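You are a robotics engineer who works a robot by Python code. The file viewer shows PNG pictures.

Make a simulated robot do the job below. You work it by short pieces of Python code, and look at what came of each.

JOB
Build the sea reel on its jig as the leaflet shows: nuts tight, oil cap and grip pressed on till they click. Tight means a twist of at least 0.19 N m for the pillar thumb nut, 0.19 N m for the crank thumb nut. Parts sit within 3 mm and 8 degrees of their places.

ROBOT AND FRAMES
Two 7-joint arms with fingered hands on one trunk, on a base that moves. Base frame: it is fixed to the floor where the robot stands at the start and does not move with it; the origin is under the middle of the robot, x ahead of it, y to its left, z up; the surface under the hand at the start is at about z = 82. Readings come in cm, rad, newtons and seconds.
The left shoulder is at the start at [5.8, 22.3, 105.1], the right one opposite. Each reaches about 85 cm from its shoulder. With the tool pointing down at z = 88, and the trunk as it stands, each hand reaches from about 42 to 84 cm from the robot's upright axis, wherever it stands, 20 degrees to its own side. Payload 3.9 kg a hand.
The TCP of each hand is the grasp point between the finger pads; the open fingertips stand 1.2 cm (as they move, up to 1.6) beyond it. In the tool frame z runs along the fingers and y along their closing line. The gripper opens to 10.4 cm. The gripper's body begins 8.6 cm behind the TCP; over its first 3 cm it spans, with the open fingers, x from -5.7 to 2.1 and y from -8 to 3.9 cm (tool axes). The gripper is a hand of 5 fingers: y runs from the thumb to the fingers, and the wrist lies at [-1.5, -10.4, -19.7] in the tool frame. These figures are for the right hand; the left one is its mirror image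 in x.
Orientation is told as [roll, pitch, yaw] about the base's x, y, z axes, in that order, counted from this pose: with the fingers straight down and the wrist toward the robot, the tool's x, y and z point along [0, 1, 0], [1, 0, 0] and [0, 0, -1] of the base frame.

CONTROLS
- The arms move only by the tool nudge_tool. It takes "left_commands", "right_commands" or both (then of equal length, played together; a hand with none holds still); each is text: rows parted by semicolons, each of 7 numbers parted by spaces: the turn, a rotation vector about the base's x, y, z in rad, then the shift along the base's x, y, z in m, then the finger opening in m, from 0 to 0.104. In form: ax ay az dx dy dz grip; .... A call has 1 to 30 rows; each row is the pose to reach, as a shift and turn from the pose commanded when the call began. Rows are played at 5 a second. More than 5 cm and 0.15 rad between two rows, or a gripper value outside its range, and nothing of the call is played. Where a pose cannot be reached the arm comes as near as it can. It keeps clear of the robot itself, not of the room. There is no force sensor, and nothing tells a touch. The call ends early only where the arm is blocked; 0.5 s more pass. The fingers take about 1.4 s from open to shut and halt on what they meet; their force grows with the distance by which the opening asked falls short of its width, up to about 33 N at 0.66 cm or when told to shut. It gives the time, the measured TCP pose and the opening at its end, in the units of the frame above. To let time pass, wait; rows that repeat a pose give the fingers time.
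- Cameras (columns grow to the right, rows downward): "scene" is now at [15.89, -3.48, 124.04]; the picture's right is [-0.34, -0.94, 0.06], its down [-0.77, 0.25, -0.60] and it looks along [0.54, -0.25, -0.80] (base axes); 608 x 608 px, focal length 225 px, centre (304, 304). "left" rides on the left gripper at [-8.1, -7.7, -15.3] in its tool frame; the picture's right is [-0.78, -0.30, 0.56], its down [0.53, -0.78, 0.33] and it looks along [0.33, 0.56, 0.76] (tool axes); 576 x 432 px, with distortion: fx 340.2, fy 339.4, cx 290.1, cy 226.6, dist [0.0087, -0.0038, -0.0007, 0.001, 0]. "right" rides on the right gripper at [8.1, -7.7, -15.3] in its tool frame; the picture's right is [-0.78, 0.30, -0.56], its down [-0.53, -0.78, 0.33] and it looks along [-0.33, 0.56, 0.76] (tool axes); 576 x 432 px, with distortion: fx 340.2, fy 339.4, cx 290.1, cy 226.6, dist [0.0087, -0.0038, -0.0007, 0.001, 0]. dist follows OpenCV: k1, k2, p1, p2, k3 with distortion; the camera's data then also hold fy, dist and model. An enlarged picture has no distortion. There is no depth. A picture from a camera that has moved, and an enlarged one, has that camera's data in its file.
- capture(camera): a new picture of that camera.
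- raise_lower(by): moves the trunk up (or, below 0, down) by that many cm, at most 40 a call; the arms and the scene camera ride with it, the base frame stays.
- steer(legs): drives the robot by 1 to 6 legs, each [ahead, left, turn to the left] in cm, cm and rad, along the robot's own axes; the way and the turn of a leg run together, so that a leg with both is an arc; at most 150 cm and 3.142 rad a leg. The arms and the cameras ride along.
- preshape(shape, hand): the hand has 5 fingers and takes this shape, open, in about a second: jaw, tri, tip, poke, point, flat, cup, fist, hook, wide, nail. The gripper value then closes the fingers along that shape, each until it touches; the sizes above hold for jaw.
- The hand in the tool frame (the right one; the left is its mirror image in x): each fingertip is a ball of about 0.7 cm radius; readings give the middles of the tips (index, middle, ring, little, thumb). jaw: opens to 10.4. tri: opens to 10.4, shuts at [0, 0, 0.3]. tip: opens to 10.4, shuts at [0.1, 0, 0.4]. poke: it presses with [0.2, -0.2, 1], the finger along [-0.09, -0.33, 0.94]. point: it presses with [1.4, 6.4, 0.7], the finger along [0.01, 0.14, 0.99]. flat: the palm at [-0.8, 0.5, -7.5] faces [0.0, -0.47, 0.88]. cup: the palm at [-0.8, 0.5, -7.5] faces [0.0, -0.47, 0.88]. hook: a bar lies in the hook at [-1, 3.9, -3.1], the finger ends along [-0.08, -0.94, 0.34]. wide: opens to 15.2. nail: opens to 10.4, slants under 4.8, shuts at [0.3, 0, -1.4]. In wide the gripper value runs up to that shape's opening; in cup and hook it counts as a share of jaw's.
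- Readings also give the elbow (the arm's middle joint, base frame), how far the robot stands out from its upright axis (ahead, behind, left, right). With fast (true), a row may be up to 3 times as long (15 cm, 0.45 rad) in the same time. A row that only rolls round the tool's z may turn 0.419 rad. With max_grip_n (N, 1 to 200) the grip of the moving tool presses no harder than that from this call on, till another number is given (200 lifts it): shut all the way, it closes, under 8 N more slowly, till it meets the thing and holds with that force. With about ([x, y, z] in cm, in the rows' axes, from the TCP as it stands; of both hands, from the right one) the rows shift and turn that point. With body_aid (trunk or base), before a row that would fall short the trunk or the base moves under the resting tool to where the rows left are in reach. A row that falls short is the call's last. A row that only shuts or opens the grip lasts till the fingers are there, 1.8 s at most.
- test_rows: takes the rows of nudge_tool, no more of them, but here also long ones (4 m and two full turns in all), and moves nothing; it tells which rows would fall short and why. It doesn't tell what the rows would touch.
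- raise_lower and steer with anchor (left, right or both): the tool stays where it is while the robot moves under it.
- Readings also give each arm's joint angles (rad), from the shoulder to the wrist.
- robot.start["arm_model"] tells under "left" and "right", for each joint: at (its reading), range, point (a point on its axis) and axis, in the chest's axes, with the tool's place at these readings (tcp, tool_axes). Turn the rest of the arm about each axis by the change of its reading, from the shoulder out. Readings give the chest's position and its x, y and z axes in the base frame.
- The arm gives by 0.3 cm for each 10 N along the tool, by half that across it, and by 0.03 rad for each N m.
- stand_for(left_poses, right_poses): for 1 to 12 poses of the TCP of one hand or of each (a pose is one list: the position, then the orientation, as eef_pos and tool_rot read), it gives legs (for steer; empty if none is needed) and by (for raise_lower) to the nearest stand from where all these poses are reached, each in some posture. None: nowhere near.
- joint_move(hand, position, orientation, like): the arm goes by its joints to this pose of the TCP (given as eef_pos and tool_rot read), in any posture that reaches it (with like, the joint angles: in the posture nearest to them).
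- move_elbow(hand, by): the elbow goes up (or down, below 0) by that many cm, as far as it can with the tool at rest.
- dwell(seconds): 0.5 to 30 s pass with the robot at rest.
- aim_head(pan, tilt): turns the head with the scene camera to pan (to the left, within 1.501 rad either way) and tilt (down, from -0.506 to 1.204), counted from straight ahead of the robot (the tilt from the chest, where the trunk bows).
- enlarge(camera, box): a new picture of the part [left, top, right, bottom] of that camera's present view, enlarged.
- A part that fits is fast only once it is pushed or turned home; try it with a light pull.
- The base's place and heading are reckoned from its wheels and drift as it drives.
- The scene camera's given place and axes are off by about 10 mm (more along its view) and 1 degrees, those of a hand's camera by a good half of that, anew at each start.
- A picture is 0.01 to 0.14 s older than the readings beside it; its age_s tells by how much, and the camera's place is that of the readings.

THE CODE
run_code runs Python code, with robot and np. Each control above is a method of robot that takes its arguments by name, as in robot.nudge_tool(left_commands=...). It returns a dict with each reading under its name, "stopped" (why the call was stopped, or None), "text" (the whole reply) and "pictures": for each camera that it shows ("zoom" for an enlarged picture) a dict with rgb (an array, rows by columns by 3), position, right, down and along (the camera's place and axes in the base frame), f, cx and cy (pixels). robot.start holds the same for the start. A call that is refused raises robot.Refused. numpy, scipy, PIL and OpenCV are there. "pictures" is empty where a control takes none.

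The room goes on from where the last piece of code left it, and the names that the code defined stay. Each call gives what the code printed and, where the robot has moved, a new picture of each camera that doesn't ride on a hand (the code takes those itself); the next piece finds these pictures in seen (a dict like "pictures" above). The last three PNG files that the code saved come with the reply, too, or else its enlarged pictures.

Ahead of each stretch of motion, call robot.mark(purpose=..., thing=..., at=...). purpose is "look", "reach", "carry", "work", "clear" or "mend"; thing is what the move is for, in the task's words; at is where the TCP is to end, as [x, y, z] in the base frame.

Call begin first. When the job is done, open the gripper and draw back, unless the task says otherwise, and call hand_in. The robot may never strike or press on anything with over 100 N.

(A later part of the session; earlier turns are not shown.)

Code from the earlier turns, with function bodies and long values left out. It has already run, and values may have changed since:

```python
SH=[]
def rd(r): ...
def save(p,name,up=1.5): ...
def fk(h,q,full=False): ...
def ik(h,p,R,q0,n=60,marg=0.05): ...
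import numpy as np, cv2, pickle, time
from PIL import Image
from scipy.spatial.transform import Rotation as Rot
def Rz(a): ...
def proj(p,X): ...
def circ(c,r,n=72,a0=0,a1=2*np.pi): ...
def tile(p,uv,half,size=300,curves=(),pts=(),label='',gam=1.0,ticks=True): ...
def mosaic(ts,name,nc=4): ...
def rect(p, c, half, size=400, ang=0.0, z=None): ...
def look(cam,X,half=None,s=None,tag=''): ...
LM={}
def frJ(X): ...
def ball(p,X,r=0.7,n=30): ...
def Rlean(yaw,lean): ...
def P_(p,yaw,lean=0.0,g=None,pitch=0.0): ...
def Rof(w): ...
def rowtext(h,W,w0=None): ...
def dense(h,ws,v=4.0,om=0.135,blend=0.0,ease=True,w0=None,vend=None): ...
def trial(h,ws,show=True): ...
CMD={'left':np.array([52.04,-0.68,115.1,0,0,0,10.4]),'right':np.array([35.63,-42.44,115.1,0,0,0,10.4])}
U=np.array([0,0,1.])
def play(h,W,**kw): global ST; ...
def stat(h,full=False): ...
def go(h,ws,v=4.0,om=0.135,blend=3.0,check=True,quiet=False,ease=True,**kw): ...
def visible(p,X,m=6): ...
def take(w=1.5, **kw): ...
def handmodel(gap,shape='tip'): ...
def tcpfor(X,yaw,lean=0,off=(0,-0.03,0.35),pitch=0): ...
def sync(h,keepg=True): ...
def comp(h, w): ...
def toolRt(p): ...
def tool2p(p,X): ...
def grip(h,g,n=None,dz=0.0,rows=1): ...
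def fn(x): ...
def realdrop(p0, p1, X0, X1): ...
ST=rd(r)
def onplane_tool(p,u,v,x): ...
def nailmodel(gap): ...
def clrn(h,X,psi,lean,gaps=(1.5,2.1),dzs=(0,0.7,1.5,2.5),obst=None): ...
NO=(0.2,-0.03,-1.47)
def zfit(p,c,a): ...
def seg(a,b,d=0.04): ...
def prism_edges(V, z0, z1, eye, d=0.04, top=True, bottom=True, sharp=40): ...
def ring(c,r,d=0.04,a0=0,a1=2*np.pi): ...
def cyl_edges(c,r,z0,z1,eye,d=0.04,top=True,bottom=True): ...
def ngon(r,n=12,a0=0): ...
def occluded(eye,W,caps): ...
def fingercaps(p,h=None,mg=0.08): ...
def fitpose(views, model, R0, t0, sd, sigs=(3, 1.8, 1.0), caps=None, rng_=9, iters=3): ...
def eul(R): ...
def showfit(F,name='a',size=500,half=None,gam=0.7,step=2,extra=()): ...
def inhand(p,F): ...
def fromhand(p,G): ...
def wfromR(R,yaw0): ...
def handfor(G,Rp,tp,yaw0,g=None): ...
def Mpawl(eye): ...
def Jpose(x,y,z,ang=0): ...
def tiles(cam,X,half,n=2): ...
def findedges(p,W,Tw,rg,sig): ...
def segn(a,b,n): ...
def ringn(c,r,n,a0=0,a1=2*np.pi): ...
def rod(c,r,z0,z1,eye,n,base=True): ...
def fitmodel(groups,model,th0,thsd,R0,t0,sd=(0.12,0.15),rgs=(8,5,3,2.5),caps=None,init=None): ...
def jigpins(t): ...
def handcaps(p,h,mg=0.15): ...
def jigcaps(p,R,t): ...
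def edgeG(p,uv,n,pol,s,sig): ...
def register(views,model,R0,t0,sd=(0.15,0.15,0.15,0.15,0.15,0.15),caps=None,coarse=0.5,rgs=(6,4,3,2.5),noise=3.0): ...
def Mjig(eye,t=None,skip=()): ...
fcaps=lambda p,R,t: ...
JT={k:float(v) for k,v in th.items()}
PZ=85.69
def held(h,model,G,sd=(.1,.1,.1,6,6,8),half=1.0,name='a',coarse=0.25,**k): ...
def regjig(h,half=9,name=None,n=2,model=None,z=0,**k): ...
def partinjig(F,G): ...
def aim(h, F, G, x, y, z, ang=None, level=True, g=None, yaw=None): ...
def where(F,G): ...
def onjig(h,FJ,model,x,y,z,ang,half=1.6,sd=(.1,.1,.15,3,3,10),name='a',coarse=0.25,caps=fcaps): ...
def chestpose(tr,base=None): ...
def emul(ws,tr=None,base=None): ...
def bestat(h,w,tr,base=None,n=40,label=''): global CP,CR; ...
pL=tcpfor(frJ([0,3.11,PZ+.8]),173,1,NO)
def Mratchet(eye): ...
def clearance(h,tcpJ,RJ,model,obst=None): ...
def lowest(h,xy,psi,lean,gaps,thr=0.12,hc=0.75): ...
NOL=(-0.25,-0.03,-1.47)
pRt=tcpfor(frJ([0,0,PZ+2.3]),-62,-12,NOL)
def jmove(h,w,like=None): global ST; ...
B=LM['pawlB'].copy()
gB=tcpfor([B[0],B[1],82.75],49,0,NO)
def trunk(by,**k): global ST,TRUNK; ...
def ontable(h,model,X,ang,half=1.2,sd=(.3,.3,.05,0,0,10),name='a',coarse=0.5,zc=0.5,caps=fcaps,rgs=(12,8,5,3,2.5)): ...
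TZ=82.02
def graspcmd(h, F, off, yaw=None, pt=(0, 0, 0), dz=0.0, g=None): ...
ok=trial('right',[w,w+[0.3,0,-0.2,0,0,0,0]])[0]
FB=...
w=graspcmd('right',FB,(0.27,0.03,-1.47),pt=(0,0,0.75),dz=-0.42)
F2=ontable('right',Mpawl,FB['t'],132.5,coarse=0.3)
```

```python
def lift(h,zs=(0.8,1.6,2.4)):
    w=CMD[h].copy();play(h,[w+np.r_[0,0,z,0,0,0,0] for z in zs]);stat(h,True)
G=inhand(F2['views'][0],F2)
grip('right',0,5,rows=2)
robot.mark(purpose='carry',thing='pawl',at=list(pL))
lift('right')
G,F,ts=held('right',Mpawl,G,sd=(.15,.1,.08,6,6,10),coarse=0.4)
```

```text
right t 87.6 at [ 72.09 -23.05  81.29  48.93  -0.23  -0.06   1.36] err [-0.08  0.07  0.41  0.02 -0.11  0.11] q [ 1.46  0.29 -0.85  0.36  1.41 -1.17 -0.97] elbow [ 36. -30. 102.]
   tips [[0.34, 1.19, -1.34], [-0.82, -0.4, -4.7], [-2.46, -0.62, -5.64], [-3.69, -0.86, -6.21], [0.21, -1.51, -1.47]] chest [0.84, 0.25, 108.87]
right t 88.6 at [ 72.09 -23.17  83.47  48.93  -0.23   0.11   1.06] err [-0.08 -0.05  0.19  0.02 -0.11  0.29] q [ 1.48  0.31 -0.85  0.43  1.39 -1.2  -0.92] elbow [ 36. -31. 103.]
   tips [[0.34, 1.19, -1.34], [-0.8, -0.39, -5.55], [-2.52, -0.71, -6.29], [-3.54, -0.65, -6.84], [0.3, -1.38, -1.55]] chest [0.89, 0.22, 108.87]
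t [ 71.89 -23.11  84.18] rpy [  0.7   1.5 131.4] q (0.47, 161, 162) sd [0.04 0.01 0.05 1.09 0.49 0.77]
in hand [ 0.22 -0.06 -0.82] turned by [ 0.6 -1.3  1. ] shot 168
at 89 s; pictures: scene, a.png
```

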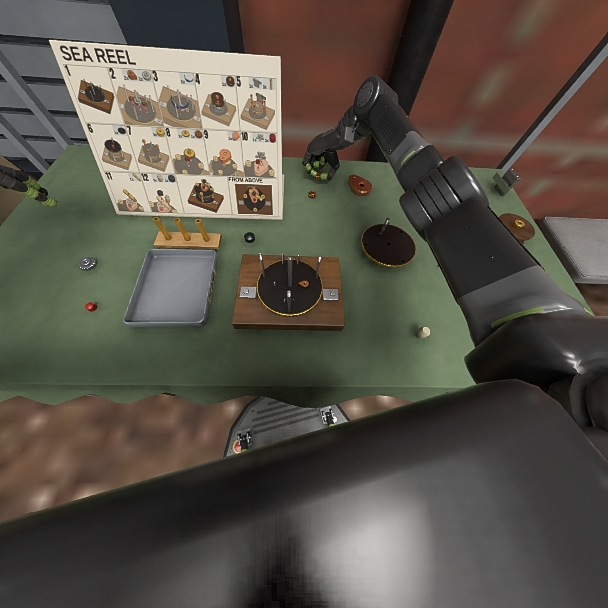

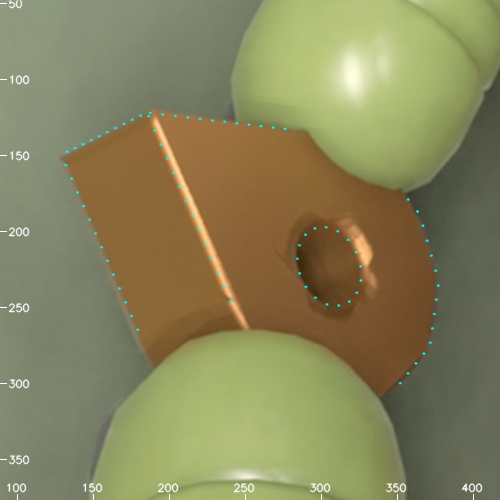

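```python
JC=np.array([36.36,-6.86])
wP=handfor(G,*Jpose(0,JT['py'],9.7,270),173);print(wP)
robot.mark(purpose='carry',thing='pawl',at=list(wP[:3]-9.7*U))
go('right',[P_([69,-23,90],55),P_([50,-14,98],125),wP+[0,0,1.5,0,0,0,0],wP],blend=6)
FJ=regjig('right',name='a');G,F,ts=held('right',Mpawl,G,name=None,sd=(.05,.05,.05,6,6,8));where(FJ,G)
```

```text
[ 37.065  -3.625  94.564 173.538   1.107  -0.688     nan]
right t 92.8 at [ 37.02  -3.59  94.94 173.78   1.32  -0.69   1.05] err [-0.04  0.04  0.38  0.24  0.21  0.  ] q [ 1.73  0.32 -1.42  1.57  2.26 -1.84 -1.62] elbow [ 36. -31. 110.]
   tips [[0.34, 1.19, -1.34], [-0.79, -0.2, -5.69], [-2.49, -0.43, -6.46], [-3.7, -0.64, -6.85], [0.26, -1.5, -1.51]] chest [0.95, 0.25, 108.72]
t [36.39 -6.91 85.75] rpy [ -0.   -0.  -13.7] q (0.27, 966, 985) sd [0.   0.   0.01 0.06 0.09 0.05]
t [37.09 -3.84 95.62] rpy [   2.8   -1.9 -101.1] q (0.45, 174, 176) sd [0.02 0.02 0.03 0.57 0.74 0.59]
in hand [ 0.2  -0.09 -0.86] turned by [ 2.6  2.  -2.7] shot 173
part in jig [-0.04  3.14  9.87] [  2.8  -1.9 -87.4]
at 93 s; pictures: scene, a.png
```

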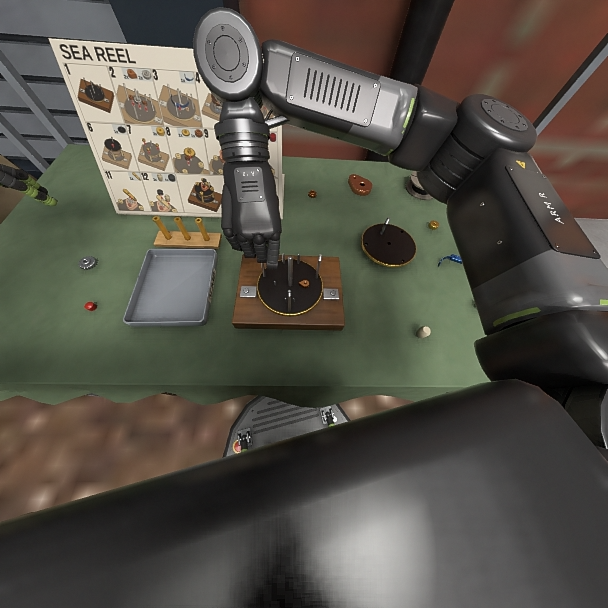

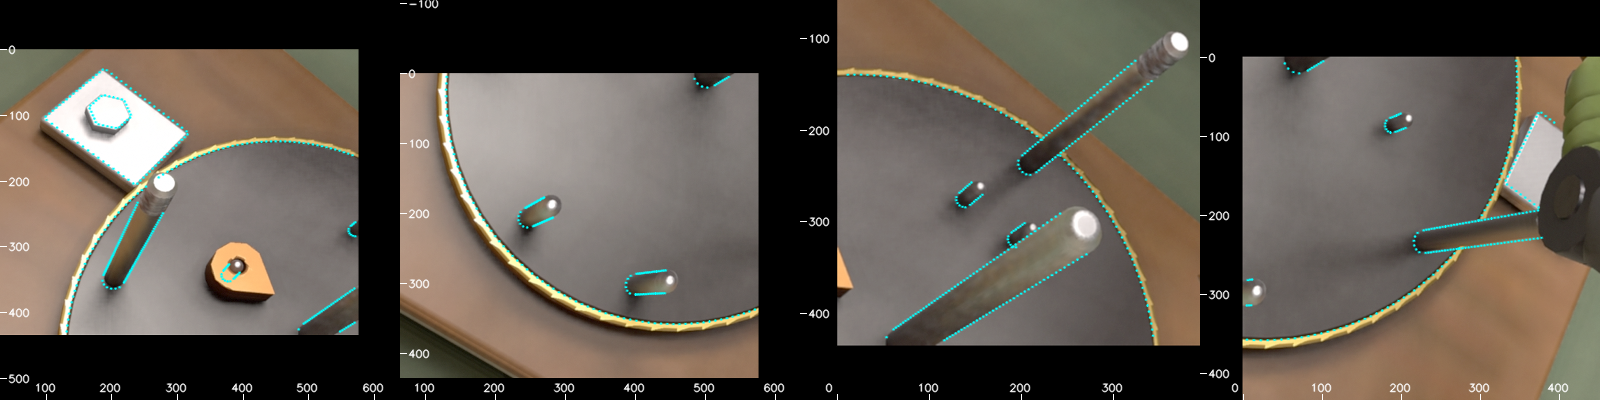

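```python
SKIP=['ppR']
JMODEL=lambda eye:Mjig(eye,skip=SKIP)
def clrcmd(h,F,w,model=None,dzs=(0,)):
    Rt,tt=toolRt(F['views'][0]);c=F['cmd'];R=Rof(w)@Rof(c).T@Rt;t=tt+w[:3]-c[:3];T=np.array(ST[h+'_fingertips']);gap=T[0,1]-T[4,1]-1.5
    M=model or (nailmodel(gap) if ST[h+'_shape']=='nail' else handmodel(gap));return [min(clearance(h,F['R'].T@(t-F['t'])+dz*U,F['R'].T@R,M) for dz in dzs)]
for lv in (True,0.5,False):
    w=aim('right',FJ,G,0,JT['py'],0.2,270,level=lv);print(w,clrcmd('right',FJ,w,dzs=(0,1,2,3)))
w=aim('right',FJ,G,0,JT['py'],1.6,270,level=0.5)
go('right',[aim('right',FJ,G,0,JT['py'],8,270,level=0.5),aim('right',FJ,G,0,JT['py'],2.6,270,level=0.5),w],v=1.3,blend=0)
FJ=regjig('right');G2,F,ts=held('right',Mpawl,G,name=None,half=1.6,sd=(.05,.05,.05,6,6,8));where(FJ,G2)
p=F['views'][0];pin=np.vstack([ringn([0,JT['py'],z],r,16)[0] for z,r in ((0,.2),(1.08,.07))])@FJ['R'].T+FJ['t']
mosaic(FJ['ts']+[tile(p,(288,217),217,400,curves=[F['pts'][0][::2],pin],gam=0.6)],'a',3)
```

```text
[ 37.077  -3.626  84.907 170.952  -0.967  -3.301     nan] [(np.float64(0.35380501429372335), 'stL11')]
[ 37.093  -3.644  84.901 170.916   0.071  -1.995     nan] [(np.float64(0.48053285314259664), 'stL11')]
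[ 37.11   -3.662  84.895 170.926   1.107  -0.688     nan] [(np.float64(0.6089044504878195), 'stL11')]
right t 94.8 at [ 36.92  -3.48  86.39 170.68   0.11  -1.95   1.05] err [-0.17  0.16  0.09 -0.23  0.04  0.05] q [ 1.57  0.35 -1.48  1.58  2.13 -1.72 -1.69] elbow [ 36. -32. 105.]
   tips [[0.34, 1.19, -1.34], [-0.79, -0.2, -5.69], [-2.49, -0.43, -6.46], [-3.7, -0.64, -6.85], [0.26, -1.5, -1.51]] chest [0.88, 0.11, 108.89]
t [36.31 -6.82 85.71] rpy [  0.    0.  -13.9] q (0.27, 839, 842) sd [0.   0.   0.01 0.06 0.08 0.05]
t [37.   -3.79 87.24] rpy [   1.5   -0.8 -104.1] q (0.5, 176, 176) sd [0.02 0.03 0.03 0.59 0.81 0.62]
in hand [ 0.2  -0.09 -0.86] turned by [-0. -0.  0.] shot 178
part in jig [-0.06  3.11  1.53] [  1.5  -0.8 -90.2]
at 95 s; pictures: scene, a.png
```

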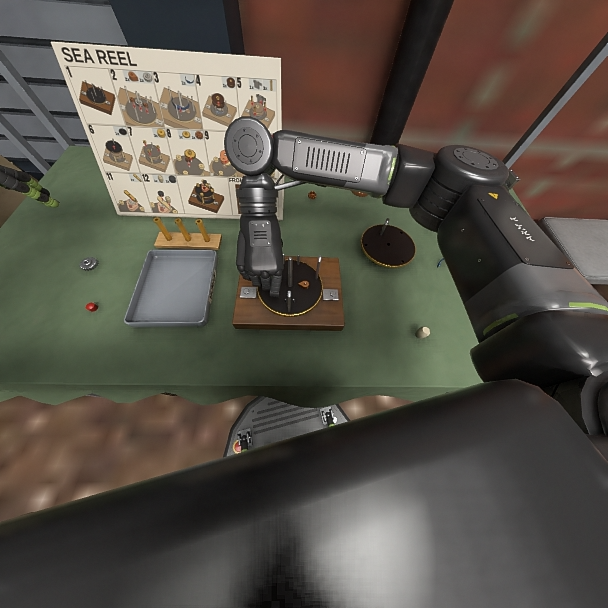

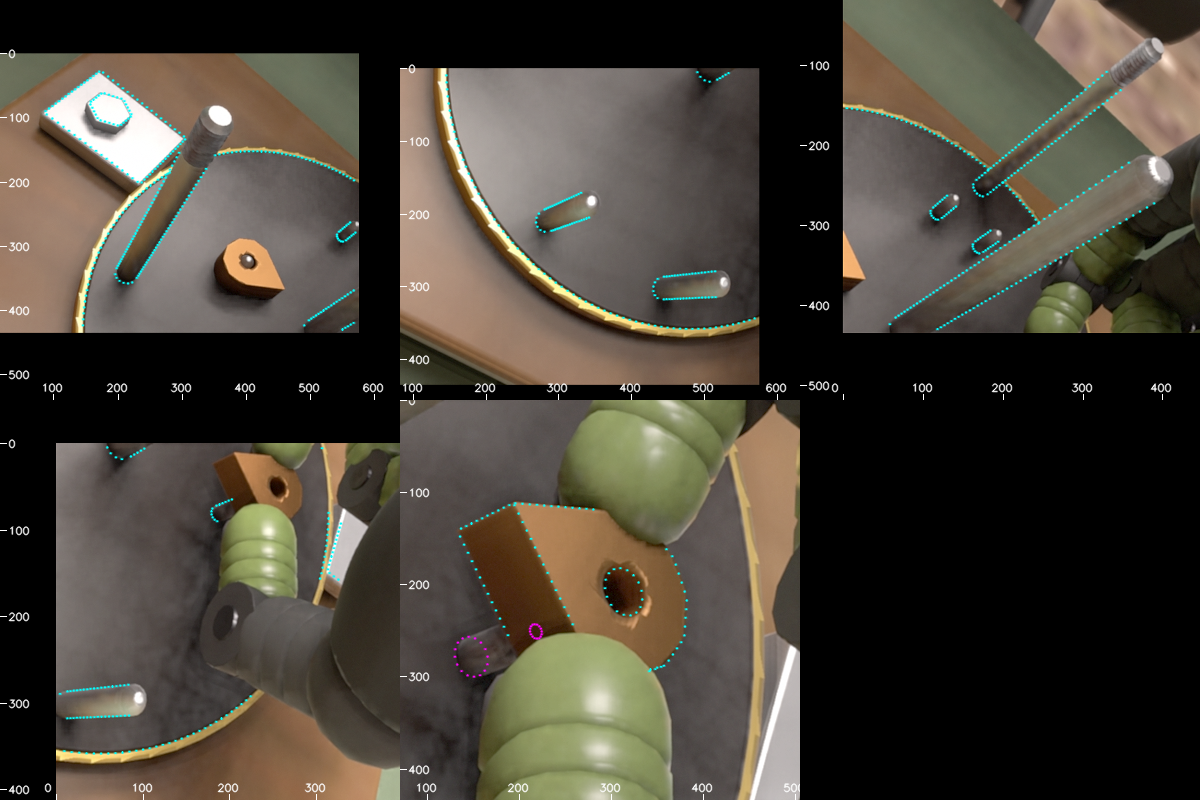

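```python
G=G2
go('right',[aim('right',FJ,G,0.02,JT['py']-0.02,1.3,270,level=False),aim('right',FJ,G,0.02,JT['py']-0.02,0.3,270,level=False)],v=0.25,blend=0)
FJ=regjig('right');G2,F,ts=held('right',Mpawl,G,name='a',half=1.6);where(FJ,G2)
```

```text
right t 96.1 at [ 37.04  -3.59  85.21 171.26   0.17  -2.01   1.06] err [-0.13  0.09  0.14  0.1   0.1  -0.01] q [ 1.55  0.35 -1.49  1.58  2.11 -1.72 -1.71] elbow [ 36. -32. 104.]
   tips [[0.27, 1.07, -1.46], [-0.79, -0.2, -5.69], [-2.49, -0.43, -6.46], [-3.7, -0.64, -6.85], [0.26, -1.5, -1.51]] chest [0.88, 0.12, 108.89]
t [36.37 -6.89 85.66] rpy [ -0.    0.  -13.8] q (0.27, 810, 824) sd [0.   0.   0.01 0.06 0.08 0.05]
t [37.12 -3.9  85.99] rpy [   1.4   -0.9 -103.5] q (0.5, 164, 170) sd [0.03 0.04 0.05 0.75 0.97 0.74]
in hand [ 0.2  -0.09 -0.86] turned by [-0.  0.  0.] shot 183
part in jig [0.02 3.08 0.33] [  1.5  -0.9 -89.7]
at 96 s; pictures: scene, a.png
```

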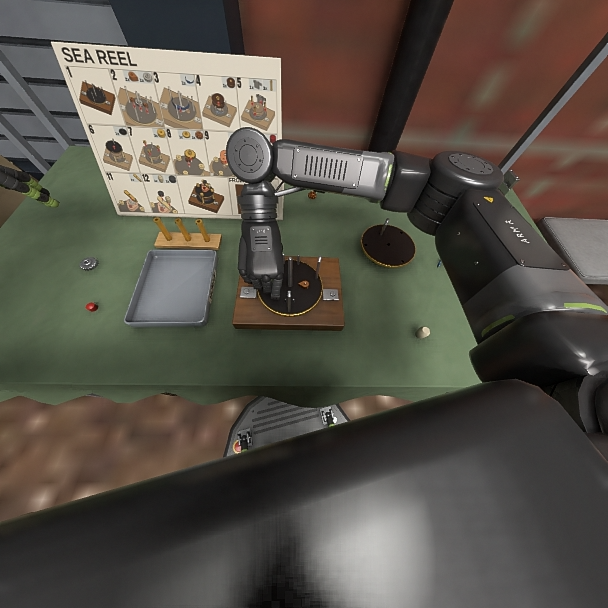

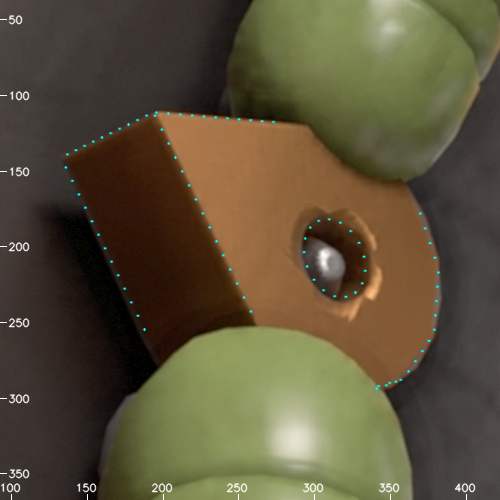

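```python
def rows(h,ds,**k):
    w=CMD[h].copy();W=[]
    for d in ds:
        x=w.copy();d=list(d)+[None]*(5-len(d));x[:3]+=d[:3]
        if d[3] is not None:x[3]+=d[3]
        if d[4] is not None:x[6]=d[4]
        elif W:x[6]=W[-1][6]
        W.append(x)
    r=play(h,W,**k);stat(h);return r
rows('right',[(0,0,-0.2)])
robot.mark(purpose='clear',thing='pawl',at=list(CMD['right'][:3]+11*U))
rows('right',[(0,0,0,0,1.7),(0,0,0,0,2.6),(0,0,0.4),(0,0,1.2),(0,0,2.7),(0,0,4.7),(0,0,7),(0,0,9.3),(0,0,10.8)],max_grip_n=200)
SKIP=['ppR','ppL']
FJ=regjig('right');F,t1=onjig('right',FJ,Mpawl,0,3.11,0,270,name=None,sd=(.03,.03,.2,3,3,10),coarse=0.15);F,t2=onjig('right',FJ,Mpawl,0,-3.11,0,90,name=None,sd=(.03,.03,.2,3,3,10),coarse=0.15);mosaic(t1+t2,'a')
```

```text
right t 96.7 at [ 37.09  -3.69  85.09 171.26   0.17  -2.01   1.06] err [-0.08 -0.01  0.22  0.1   0.1  -0.01] q [ 1.55  0.35 -1.49  1.57  2.1  -1.72 -1.71] elbow [ 35. -31. 104.]
right t 99.5 at [ 37.1   -3.68  95.88 171.26   0.06  -2.01   2.65] err [-0.07 -0.    0.21  0.1  -0.01 -0.01] q [ 1.73  0.34 -1.4   1.56  2.29 -1.83 -1.6 ] elbow [ 36. -31. 110.]
t [36.41 -6.94 85.76] rpy [  0.    0.  -13.8] q (0.48, 972, 981) sd [0.   0.   0.01 0.06 0.09 0.05]
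t [37.16 -3.9  85.81] rpy [   0.9   -1.2 -104.9] q (0.49, 262, 262) sd [0.02 0.02 0.05 0.71 0.61 0.5 ]
on jig [0.01 3.13 0.05] [  0.9  -1.2 -91.2]
t [35.65 -9.94 85.81] rpy [-0.7  1.3 76.5] q (0.5, 266, 271) sd [0.02 0.01 0.06 0.64 0.54 0.48]
on jig [-0.03 -3.09  0.05] [-0.7  1.3 90.3]
at 100 s; pictures: scene, a.png
```

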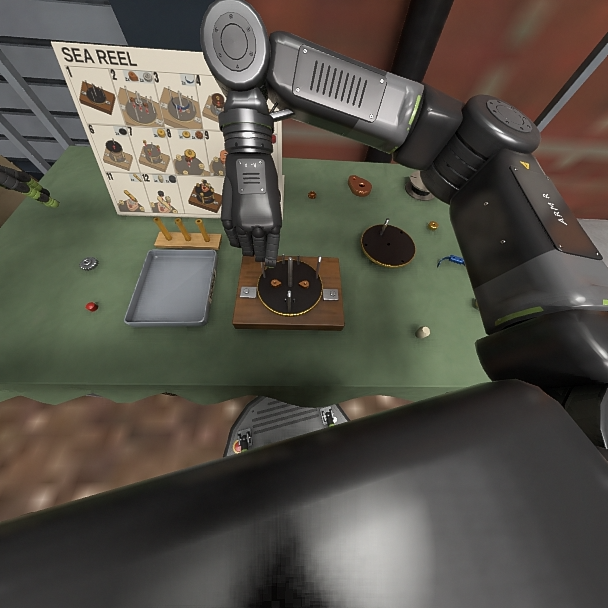

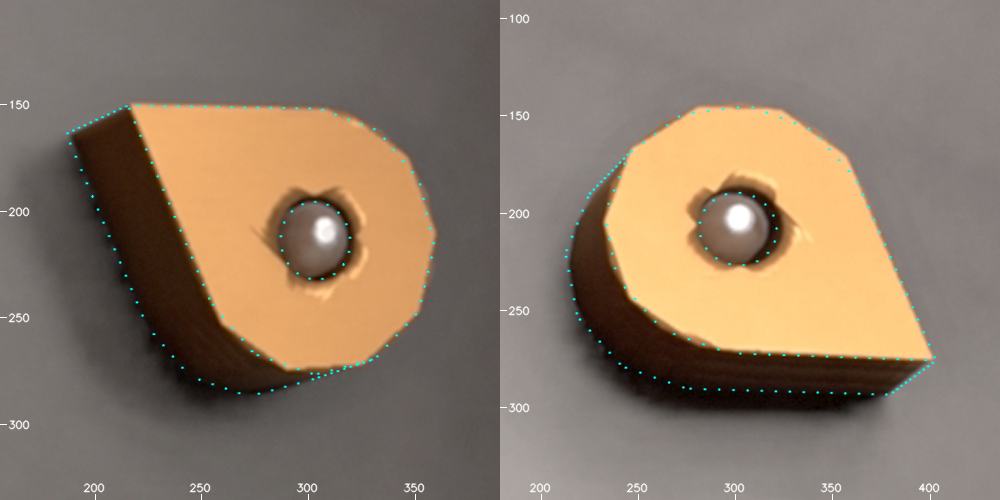

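```python
S1p,S2p=LM['spr1'],LM['spr2'];cS=(S1p+S2p)/2;aS=np.arctan2(*(S2p-S1p)[[1,0]])-np.pi/2;print(cS,np.degrees(aS),np.linalg.norm(S1p-S2p))
# frame: origin between the holes, x toward the reel's centre (the side to which the arms curve)
def gridrect(p,c,half,ang,size=600,step=1):
    im=np.ascontiguousarray(rect(p,c,half,size,ang));k=size/2/half
    for g in np.arange(-int(half),int(half)+1,step):
        for h_ in np.arange(-int(half),int(half)+1,step): cv2.drawMarker(im,(int(round(size/2-g*k)),int(round(size/2-h_*k))),(255,0,0) if g==0 and h_==0 else (255,255,0),cv2.MARKER_CROSS,5,1)
    return im
print([(p['id'],p['cam']) for p in SH[50:70] if visible(p,cS,40)])
mosaic([gridrect(SH[i],cS,5,aS) for i in (31,21)]+[tile(SH[22],proj(SH[22],cS)+[15,15],85,600),tile(SH[55],proj(SH[55],cS),217,600)],'a',2)
```

```text
[ 37.222 -49.838  82.855] -215.68362634861202 1.610520834690813
[(52, 'right'), (55, 'right')]
at 100 s; pictures: a.png
```

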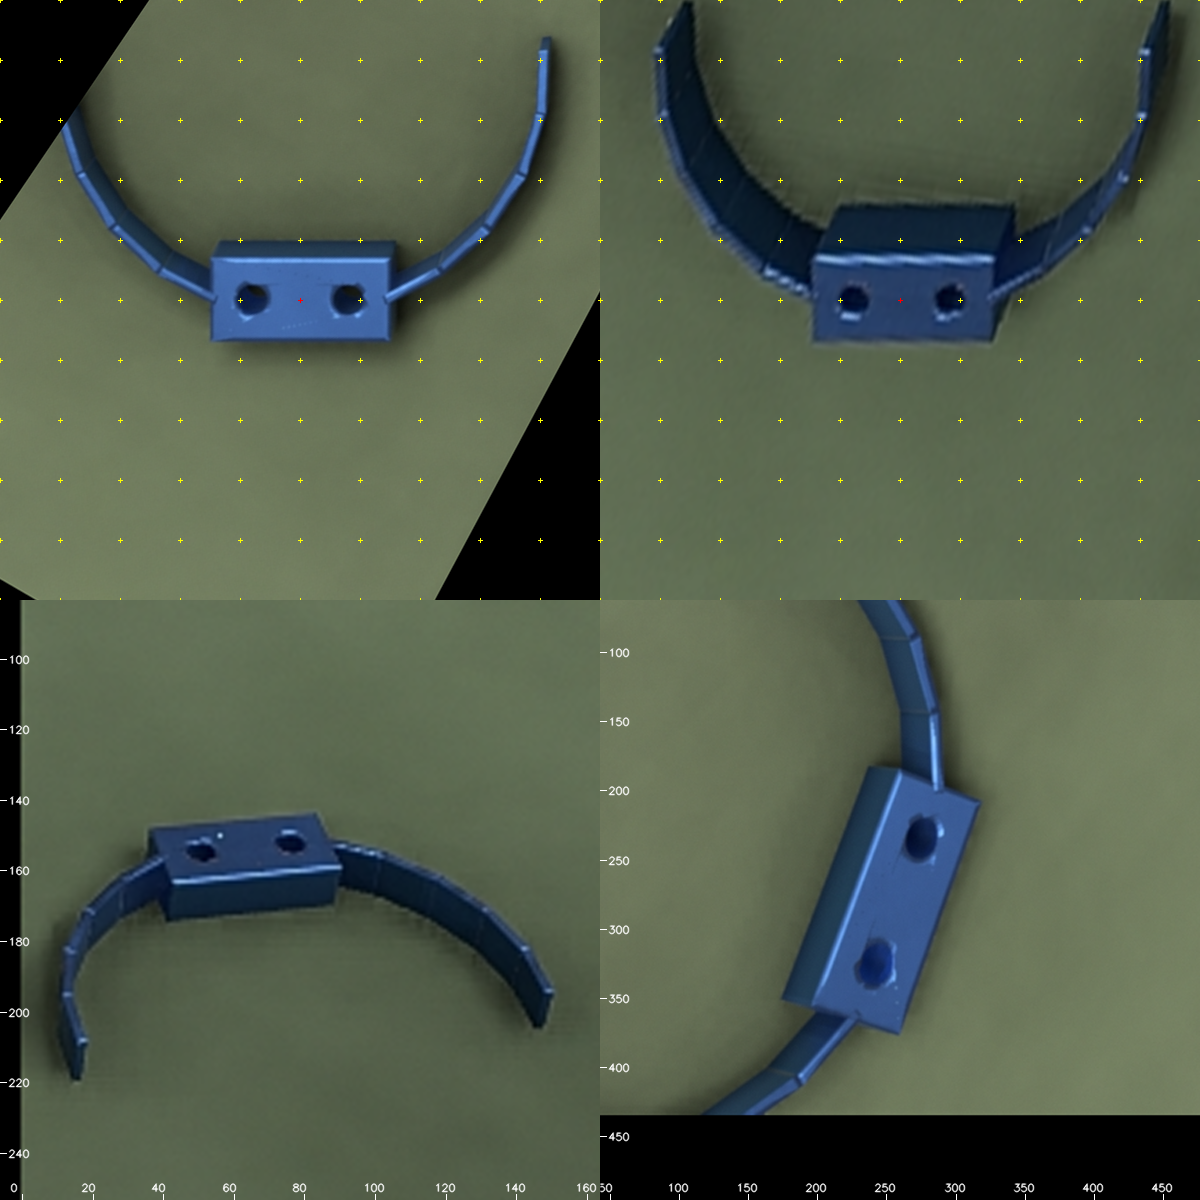

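```python
def clrn2(h,X,psi,lean,gaps,dzs,off=0.25):
    R=Rlean(np.radians(psi),np.radians(lean));tcp=np.array(X)-R@[off if h=='right' else -off,0,-1.47]
    return min(clearance(h,tcp+[0,0,dz],R,nailmodel(g)) for dz in dzs for g in gaps)
for yo in (1.15,1.3):
    for z in (0.45,0.7): print(yo,z,''.join('%5.2f%-7s'%clrn2('right',[-3.86,yo,0.75+z],180,l,(1.2,2.2),(0,.5,1,2,3)) for l in (0,4,8,12,16)))
def go2(wl,wr,v=4.0,om=0.135,blend=3.0,**kw):
    global ST
    WL=dense('left',wl,v,om,blend);WR=dense('right',wr,v,om,blend);n=max(len(WL),len(WR))
    def st(h,W):
        if len(W)==n:return W
        A=np.array([CMD[h]]+W);s=np.linspace(0,len(W),n+1)[1:];return [np.array([np.interp(x,np.arange(len(A)),A[:,k]) for k in range(7)]) for x in s]
    WL=st('left',WL);WR=st('right',WR);ix=np.unique(np.linspace(0,n-1,min(n,30)).round().astype(int))
    t=robot.test_rows(left_commands=rowtext('left',[WL[i] for i in ix]),right_commands=rowtext('right',[WR[i] for i in ix]))['text']
    if not t.startswith('every'):raise RuntimeError(t)
    for k in range(0,n,30):
        r=robot.nudge_tool(left_commands=rowtext('left',WL[k:k+30]),right_commands=rowtext('right',WR[k:k+30]),**kw);ST=rd(r);CMD['left']=np.array(WL[k:k+30][-1]);CMD['right']=np.array(WR[k:k+30][-1])
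        if r['stopped']:print('STOPPED',r['text'][:500]);sync('left');sync('right');break
    stat('left',True);stat('right')
gS=tcpfor(np.r_[cS[:2],82.75]+Rz(aS)@[0,1.28,0],-35.7,8,NO);print(gS)
trial('right',[P_([42,-22,99],110),P_(gS+[0,3,12],-20,8),P_(gS,-35.7,8)])
X=LM['ratchet'];gR=tcpfor([X[0],X[1],82.75],-40,-12,NOL)
trial('left',[P_(gR+3*U,-40,-12),P_(gR,-40,-12),P_(gR+12*U,-40,-12)])
```

```text
1.15 0.45 -0.35spin5  -0.01spin5   0.10spin4   0.15spin4   0.18stF0   
1.15 0.7 -0.35spin5  -0.01spin5   0.10spin4   0.15spin4   0.18stF0   
1.3 0.45 -0.20spin5   0.14spin5   0.25spin4   0.30spin4   0.33stF0   
1.3 0.7 -0.20spin5   0.14spin5   0.25spin4   0.30spin4   0.33stF0   
[ 36.504 -50.889  81.266]
every row is in reach 
every row is in reach
at 100 s; pictures: scene
```

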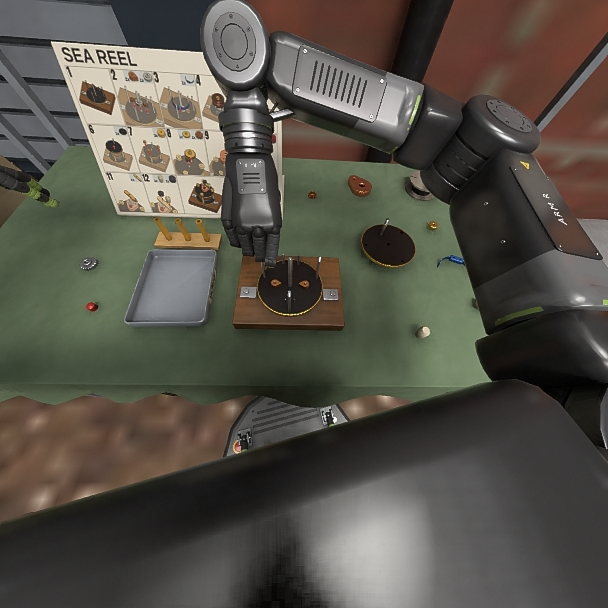

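```python
def predict(h,ws,q=None,w0=None,show=True):
    q=np.array(ST[h+'_joint angles'] if q is None else q);C=np.array(ST['chest axes']).T;c=np.array(ST['chest position']);out=[]
    for w in dense(h,ws,2.5,0.09,3,False,w0):
        q,ok=ik(h,C.T@(w[:3]-c),C.T@Rof(w),q,30,0.03);P=fk(h,q,True)[2]@C.T+c;out.append((P[3],q.copy(),ok,P[5]))
    lo=min(out,key=lambda o:o[0][2])
    if show:print(h,'ok',all(o[2] for o in out),'lowest elbow',lo[0].round(),'end q',q.round(2),'end elbow',out[-1][0].round())
    return out
predict('right',[P_([69,-23,90],55),P_([50,-14,98],125),P_([37.06,-3.6,96],173.5),P_([37.06,-3.6,94.6],173.5)],q=[1.48,0.31,-0.85,0.43,1.39,-1.2,-0.92],w0=P_([72.1,-23.1,83.3],49,0,0));print('was [1.73 0.32 -1.42 1.57 2.26 -1.84 -1.62] 36 -31 110')
predict('right',[P_([42,-22,99],110),P_(gS+[0,3,12],-20,8),P_(gS,-35.7,8)])
predict('left',[P_(gR+3*U,-40,-12),P_(gR,-40,-12),P_(gR+14*U,-40,-12),P_(pRt+9*U,-62,-12),P_(pRt,-62,-12)]);
```

```text
right ok True lowest elbow [ 34. -36. 103.] end q [ 1.54  0.29 -1.18  1.58  2.11 -1.97 -1.53] end elbow [ 36. -30. 104.]
was [1.73 0.32 -1.42 1.57 2.26 -1.84 -1.62] 36 -31 110
right ok True lowest elbow [ -1. -54. 109.] end q [ 1.6   1.87 -1.78  2.12  0.88 -0.85  1.21] end elbow [ -3. -54. 109.]
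left ok True lowest elbow [32. 32. 93.] end q [ 1.15  0.35 -1.08  2.04  1.12 -1.36  0.45] end elbow [32. 32. 93.]
at 100 s; pictures: none, as the robot has not moved
```

```python
def shape(h,s):
    global ST
    r=robot.preshape(shape=s,hand=h);ST=rd(r);CMD[h][6]=15.2 if s=='wide' else 10.4
robot.mark(purpose='reach',thing='ratchet wheel',at=list(gR))
shape('left','nail')
go2([P_(gR+[-0.5,0,7],-38,-12,4.4),P_(gR+2.6*U,-40,-12,4.4)],[P_([42,-22,99],110,0,2.5),P_(gS+[0,2,11],-25,8,2.5)],om=0.145,v=4.5,blend=6)
RT=dict(r=1.62,h=0.75,rh=0.89,H=1.18,rb=0.46)
def Mrat(eye): return cyl_edges((0,0),RT['rh'],RT['h'],RT['H'],eye,0.04)+[ring([0,0,RT['H']],RT['rb'])]
FR=ontable('left',Mrat,[X[0],X[1],TZ],0,half=2.0,sd=(.3,.3,.05,0,0,0),name=None);p=FR['views'][0]
save(tile(p,(288,217),240,700,curves=[FR['pts'][0][::2],circ(FR['t']+RT['h']*U,1.67),circ(FR['t'],1.67)]+[ball(p,t) for t in tool2p(p,np.array(ST['left_fingertips'])[[0,4]])],gam=.8),'a',1)
```

```text
left t 106.7 at [ 53.39  35.22  83.89 -39.82 -11.92   0.23   4.38] err [ 0.06 -0.25  0.03  0.18  0.08  0.23] q [ 0.94  1.   -0.57  1.4   1.61 -1.34 -0.47] elbow [20. 49. 97.]
   tips [[-0.08, 2.93, -1.38], [0.95, -0.35, -4.68], [2.44, -0.75, -5.54], [3.62, -0.84, -6.14], [-0.05, -3.02, -1.53]] chest [0.61, -0.04, 108.77]
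right t 106.7 at [ 36.5  -48.72  92.41 -24.92   8.08  -0.06   2.6 ] err [-0.    0.17  0.14  0.08  0.08 -0.06] q [ 1.68  1.91 -1.44  2.16  1.3  -1.1   0.81] elbow [ -4. -54. 109.]
t [53.26 35.57 81.97] rpy [0. 0. 0.] q (0.59, 289, 296) sd [0.02 0.   0.04 0.   0.   0.  ]
tool [53.37 35.35 83.87] part in tool [ 0.49 -0.22  1.84] shot 190
at 107 s; pictures: scene, a.png
```

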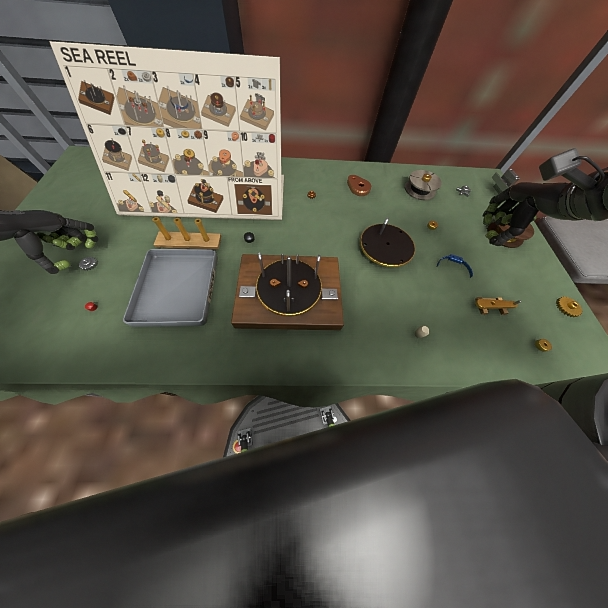

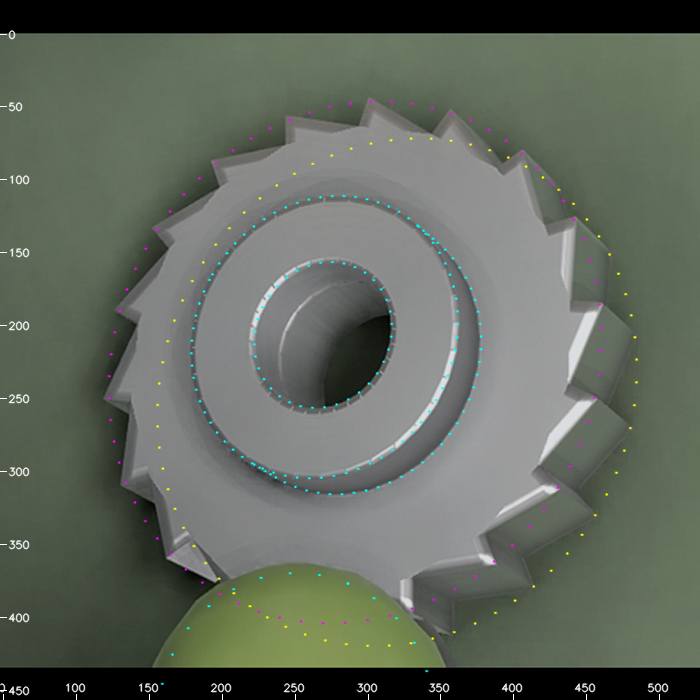

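```python
w=graspcmd('left',FR,(-0.2,0.0,-1.47),pt=(0,0,0.75),dz=-0.36)
go('left',[w+[0,0,1.7,0,0,0,0],w],v=0.6,blend=0.3)
FR2=ontable('left',Mrat,FR['t'],0,half=2.4,sd=(.3,.3,.05,0,0,0),name=None,coarse=0.3);p=FR2['views'][0]
save(tile(p,(288,217),240,500,curves=[FR2['pts'][0][::2]],gam=.8),'a',1)
```

```text
left t 108.2 at [ 53.04  35.74  81.49 -39.71 -11.8    0.11   4.38] err [-0.1   0.13  0.62  0.29  0.2   0.11] q [ 0.89  0.99 -0.57  1.39  1.6  -1.29 -0.51] elbow [19. 49. 96.]
   tips [[-0.08, 2.93, -1.38], [0.95, -0.35, -4.68], [2.44, -0.75, -5.54], [3.62, -0.84, -6.14], [-0.05, -3.02, -1.53]] chest [0.47, -0.08, 108.78]
t [53.3  35.57 81.91] rpy [0. 0. 0.] q (0.7, 294, 296) sd [0.02 0.   0.03 0.   0.   0.  ]
tool [53.08 35.63 81.4 ] part in tool [-0.01  0.21 -0.52] shot 191
at 108 s; pictures: scene, a.png
```

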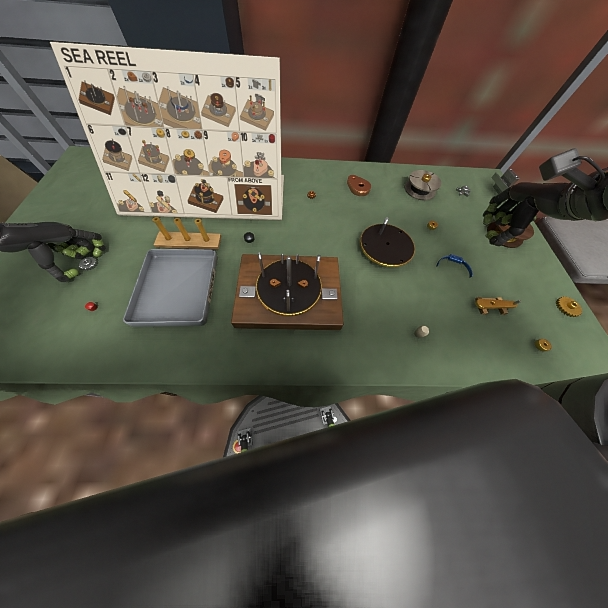

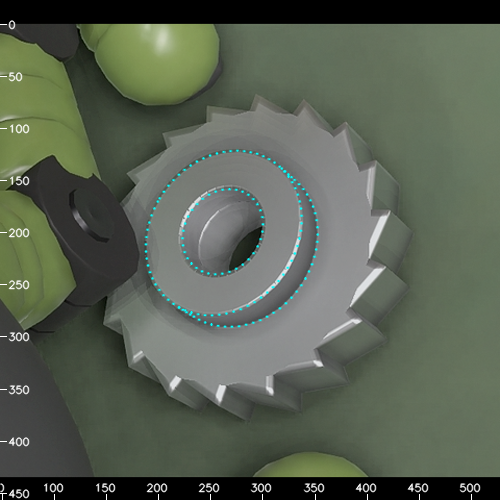

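```python
GL=inhand(p,FR2)
grip('left',0,6,dz=0.18,rows=2)
robot.mark(purpose='carry',thing='ratchet wheel',at=list(pRt))
lift('left')
GL,F,ts=held('left',Mrat,GL,sd=(.15,.15,.08,6,6,0),coarse=0.5,half=2.2,name=None);p=F['views'][0]
save(tile(p,(288,217),240,600,curves=[F['pts'][0][::2],circ([0,0,.75],1.66)@F['R'].T+F['t'],circ([0,0,0],1.66)@F['R'].T+F['t']],gam=.8),'a',1)
```

```text
left t 109.4 at [ 53.15  35.58  81.29 -39.82 -11.92   0.23   3.08] err [ 0.01 -0.03  0.24  0.18  0.08  0.23] q [ 0.89  0.99 -0.57  1.39  1.6  -1.29 -0.51] elbow [19. 49. 96.]
   tips [[-0.31, 1.67, -1.45], [0.95, -0.35, -4.68], [2.44, -0.75, -5.54], [3.62, -0.84, -6.14], [-0.21, -2.75, -1.48]] chest [0.56, -0.24, 108.78]
left t 110.4 at [ 53.13  35.57  83.61 -39.82 -11.92   0.23   2.64] err [-0.01 -0.04  0.16  0.18  0.08  0.23] q [ 0.92  1.   -0.56  1.41  1.61 -1.33 -0.47] elbow [19. 49. 97.]
   tips [[-0.31, 1.67, -1.45], [0.9, -0.44, -5.42], [2.51, -0.54, -6.19], [3.62, -0.73, -6.71], [-0.21, -2.53, -1.45]] chest [0.65, 0.01, 108.79]
t [52.94 35.85 83.9 ] rpy [ 0.2 -2.4 -0. ] q (0.49, 284, 295) sd [0.03 0.02 0.04 0.82 0.69 0.  ]
in hand [-0.01 -0.27 -0.39] turned by [-1.8  1.8  0.4] shot 192
at 110 s; pictures: scene, a.png
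```

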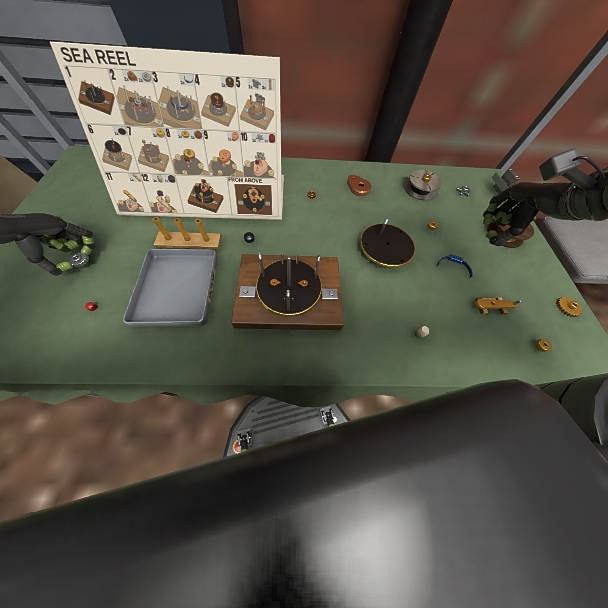

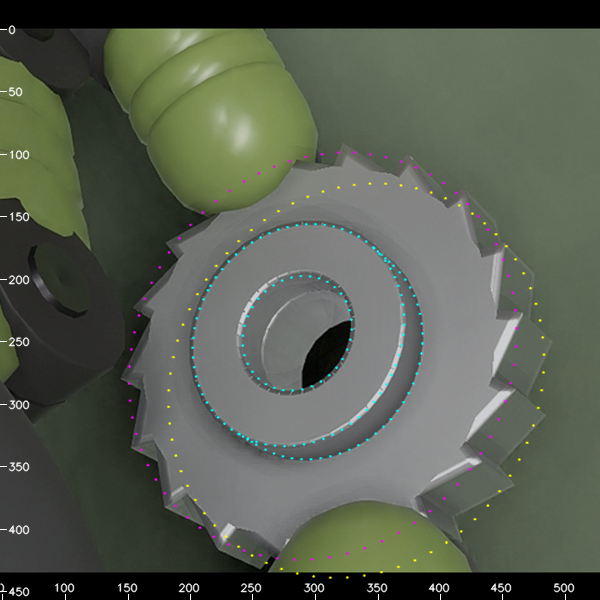

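```python
def teethV(t):
    V=[]
    for k in range(18):
        a=t['ph']+2*np.pi*k/18;V+=[(t['rt']*np.cos(a),t['rt']*np.sin(a)),(t['rr']*np.cos(a+t['da']),t['rr']*np.sin(a+t['da']))]
    return V
def Mrat2(eye,t=None):
    t=t or RT2;E=[ringn([0,0,t['H']],t['rh'],80),ringn([0,0,t['H']],t['rb'],40)];b=np.arctan2(eye[1],eye[0]);E.append(ringn([0,0,t['h']],t['rh'],30,b-1.3,b+1.3));V=teethV(t)
    for i in range(36):
        a=np.array(V[i]);c=np.array(V[(i+1)%36]);am=t['ph0']+2*np.pi*(i//2+0.5)/18;near=np.cos(am-b)
        if near<-0.2:E.append(segn([*a,t['h']],[*c,t['h']],3 if i%2==0 else 6))
        if near>0.35 and i%2==1:E.append(segn([*a,0],[*c,0],6))
    return E
p=SH[160];X=np.r_[FR['t'][:2],82.0]
im=rect(SH[190],X+0.75*U,2,600,0);Image.fromarray(im).save('a.png')
```

```text
at 110 s; pictures: a.png
```

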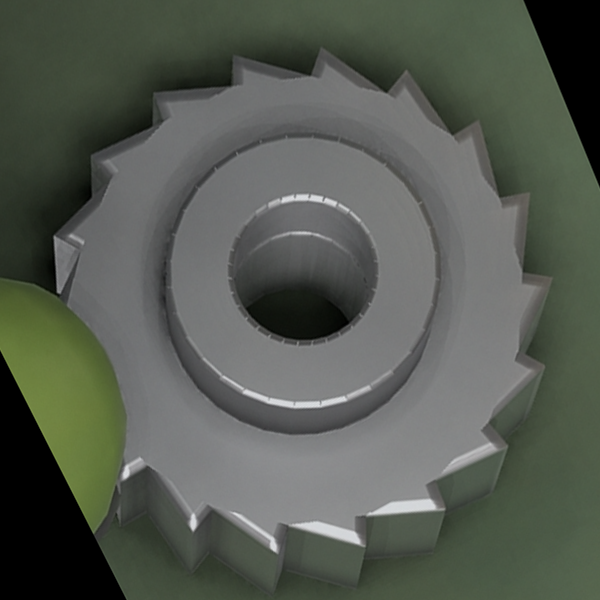

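```python
RT2=dict(rt=1.68,rr=1.48,da=0.05,ph=np.radians(-5),ph0=np.radians(-5),h=0.75,H=1.18,rh=0.89,rb=0.49)
th,out=fitmodel([[SH[190]],[SH[191]],[SH[160]]],Mrat2,RT2,dict(ph0=1e-4,rt=.05,rr=.05,rh=.05,rb=.05),np.eye(3),np.r_[FR['t'][:2],82.0],sd=(.15,.15,.05,.1,.1,.1),caps=fcaps,rgs=(10,6,4,3,2.5),init=[[0,0,0,0,0,0],[0.06,0,0,0,0,0],[0.09,-0.03,0,0,0,0]])
RT2={k:float(v) for k,v in th.items()};print(RT2);ts=[]
for F in out[:2]:ts+=showfit(F,None,size=400)
p=SH[192];best_=None
for a in range(-10,10,4):
    F=register(p,Mrat2,Rz(np.radians(a)),fromhand(p,GL)[1],(.15,.15,.15,6,6,6),caps=fcaps,coarse=0.2,rgs=(10,6,4,3,2.5))
    if best_ is None or F['q'][0]<best_['q'][0]:best_=F
ts+=showfit(best_,None,size=400);GL=inhand(p,best_);print(GL[1]);ps=look('scene',best_['t'],half=1);ts.append(tile(ps,proj(ps,best_['t']),110,400,curves=[circ([0,0,1.18],.89,20)@best_['R'].T+best_['t']]));mosaic(ts,'a')
```

```text
{'rt': 1.72, 'rr': 1.512, 'da': 0.034, 'ph': -0.081, 'ph0': -0.087, 'h': 0.633, 'H': 1.016, 'rh': 0.884, 'rb': 0.481}
t [53.32 35.56 81.98] rpy [-0. -0.  0.] q (0.4, 251, 252) sd [0.02 0.   0.04 0.1  0.1  0.09]
t [53.31 35.57 82.05] rpy [ 0. -0. -0.] q (0.43, 249, 264) sd [0.02 0.   0.03 0.1  0.1  0.1 ]
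t [52.87 35.86 84.15] rpy [ 0.1 -2.4 -2. ] q (0.39, 213, 226) sd [0.03 0.01 0.05 0.54 0.47 0.34]
[-0.098 -0.328 -0.622]
at 110 s; pictures: a.png
```

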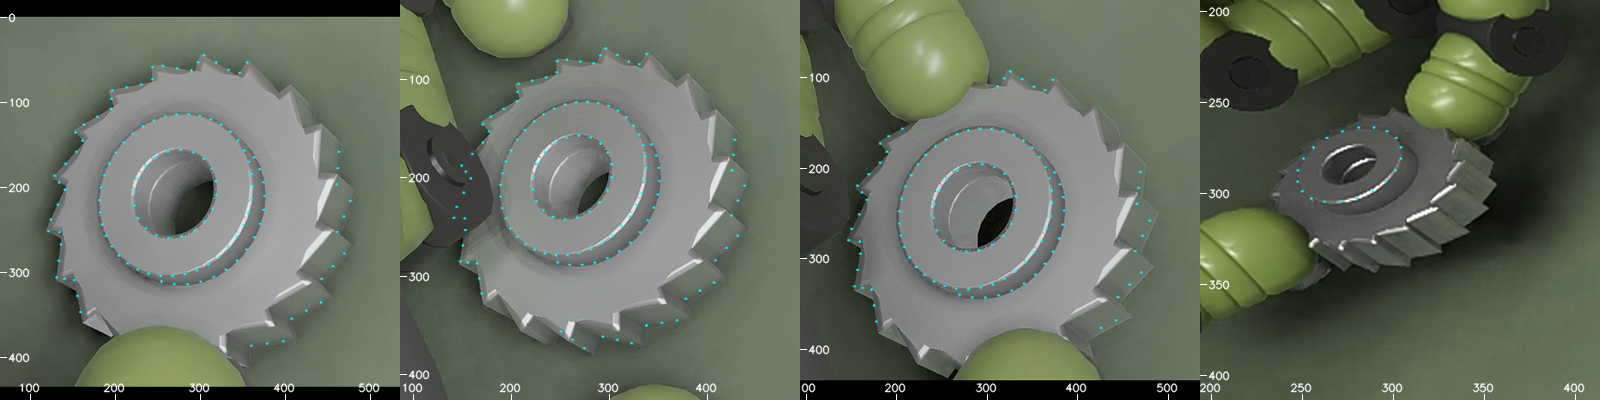

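```python
def handat(h,G,X,yaw,level=1.0):
    # hand pose with the given yaw that puts the held part's origin at X, the part levelled
    w=CMD[h].copy();w[3]=yaw;R=Rof(w);dR=Rot.from_rotvec(np.cross((R@G[0])[:,2],U)*level).as_matrix();R=dR@R;y,l,pt=wfromR(R,yaw);return P_(np.array(X)-R@G[1],y,l,None,pt)
wP=handat('left',GL,frJ([0,0,PZ+10.3]),-62);print(wP)
robot.mark(purpose='carry',thing='ratchet wheel',at=list(wP[:3]-8.5*U))
w=CMD['left'].copy()
go('left',[P_(w[:3]+[-2,-3,10],-43,-12),P_(wP[:3]+[2,8,2],-58,wP[4],None,wP[5]),wP],blend=6)
FJ=regjig('left',name='a');GL,F,ts=held('left',Mrat2,GL,sd=(.05,.05,.05,4,4,4),coarse=0.15,half=2.2,name=None);where(FJ,GL)
```

```text
[ 36.46   -7.153  95.35  -62.026 -13.418   2.079     nan]
left t 114.0 at [ 36.5   -7.16  95.23 -61.71 -13.58   2.01   2.51] err [ 0.04 -0.01 -0.12  0.32 -0.16 -0.07] q [ 1.32  0.28 -0.96  1.99  1.31 -1.52  0.53] elbow [35. 30. 98.]
   tips [[-0.2, 1.68, -1.36], [0.9, -0.44, -5.42], [2.53, -0.6, -6.04], [3.68, -0.72, -6.77], [-0.21, -2.53, -1.45]] chest [0.65, -0.22, 109.24]
t [36.45 -6.81 85.6 ] rpy [  0.   -0.1 -13.9] q (0.27, 773, 840) sd [0.   0.   0.02 0.09 0.09 0.04]
t [36.37 -6.86 95.82] rpy [  1.4   2.6 -25.5] q (0.49, 215, 226) sd [0.02 0.01 0.03 0.55 0.44 0.36]
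in hand [-0.12 -0.38 -0.6 ] turned by [ 3.3 -0.2  0.9] shot 198
part in jig [-0.05 -0.07 10.23] [  1.4   2.7 -11.6]
at 114 s; pictures: scene, a.png
```

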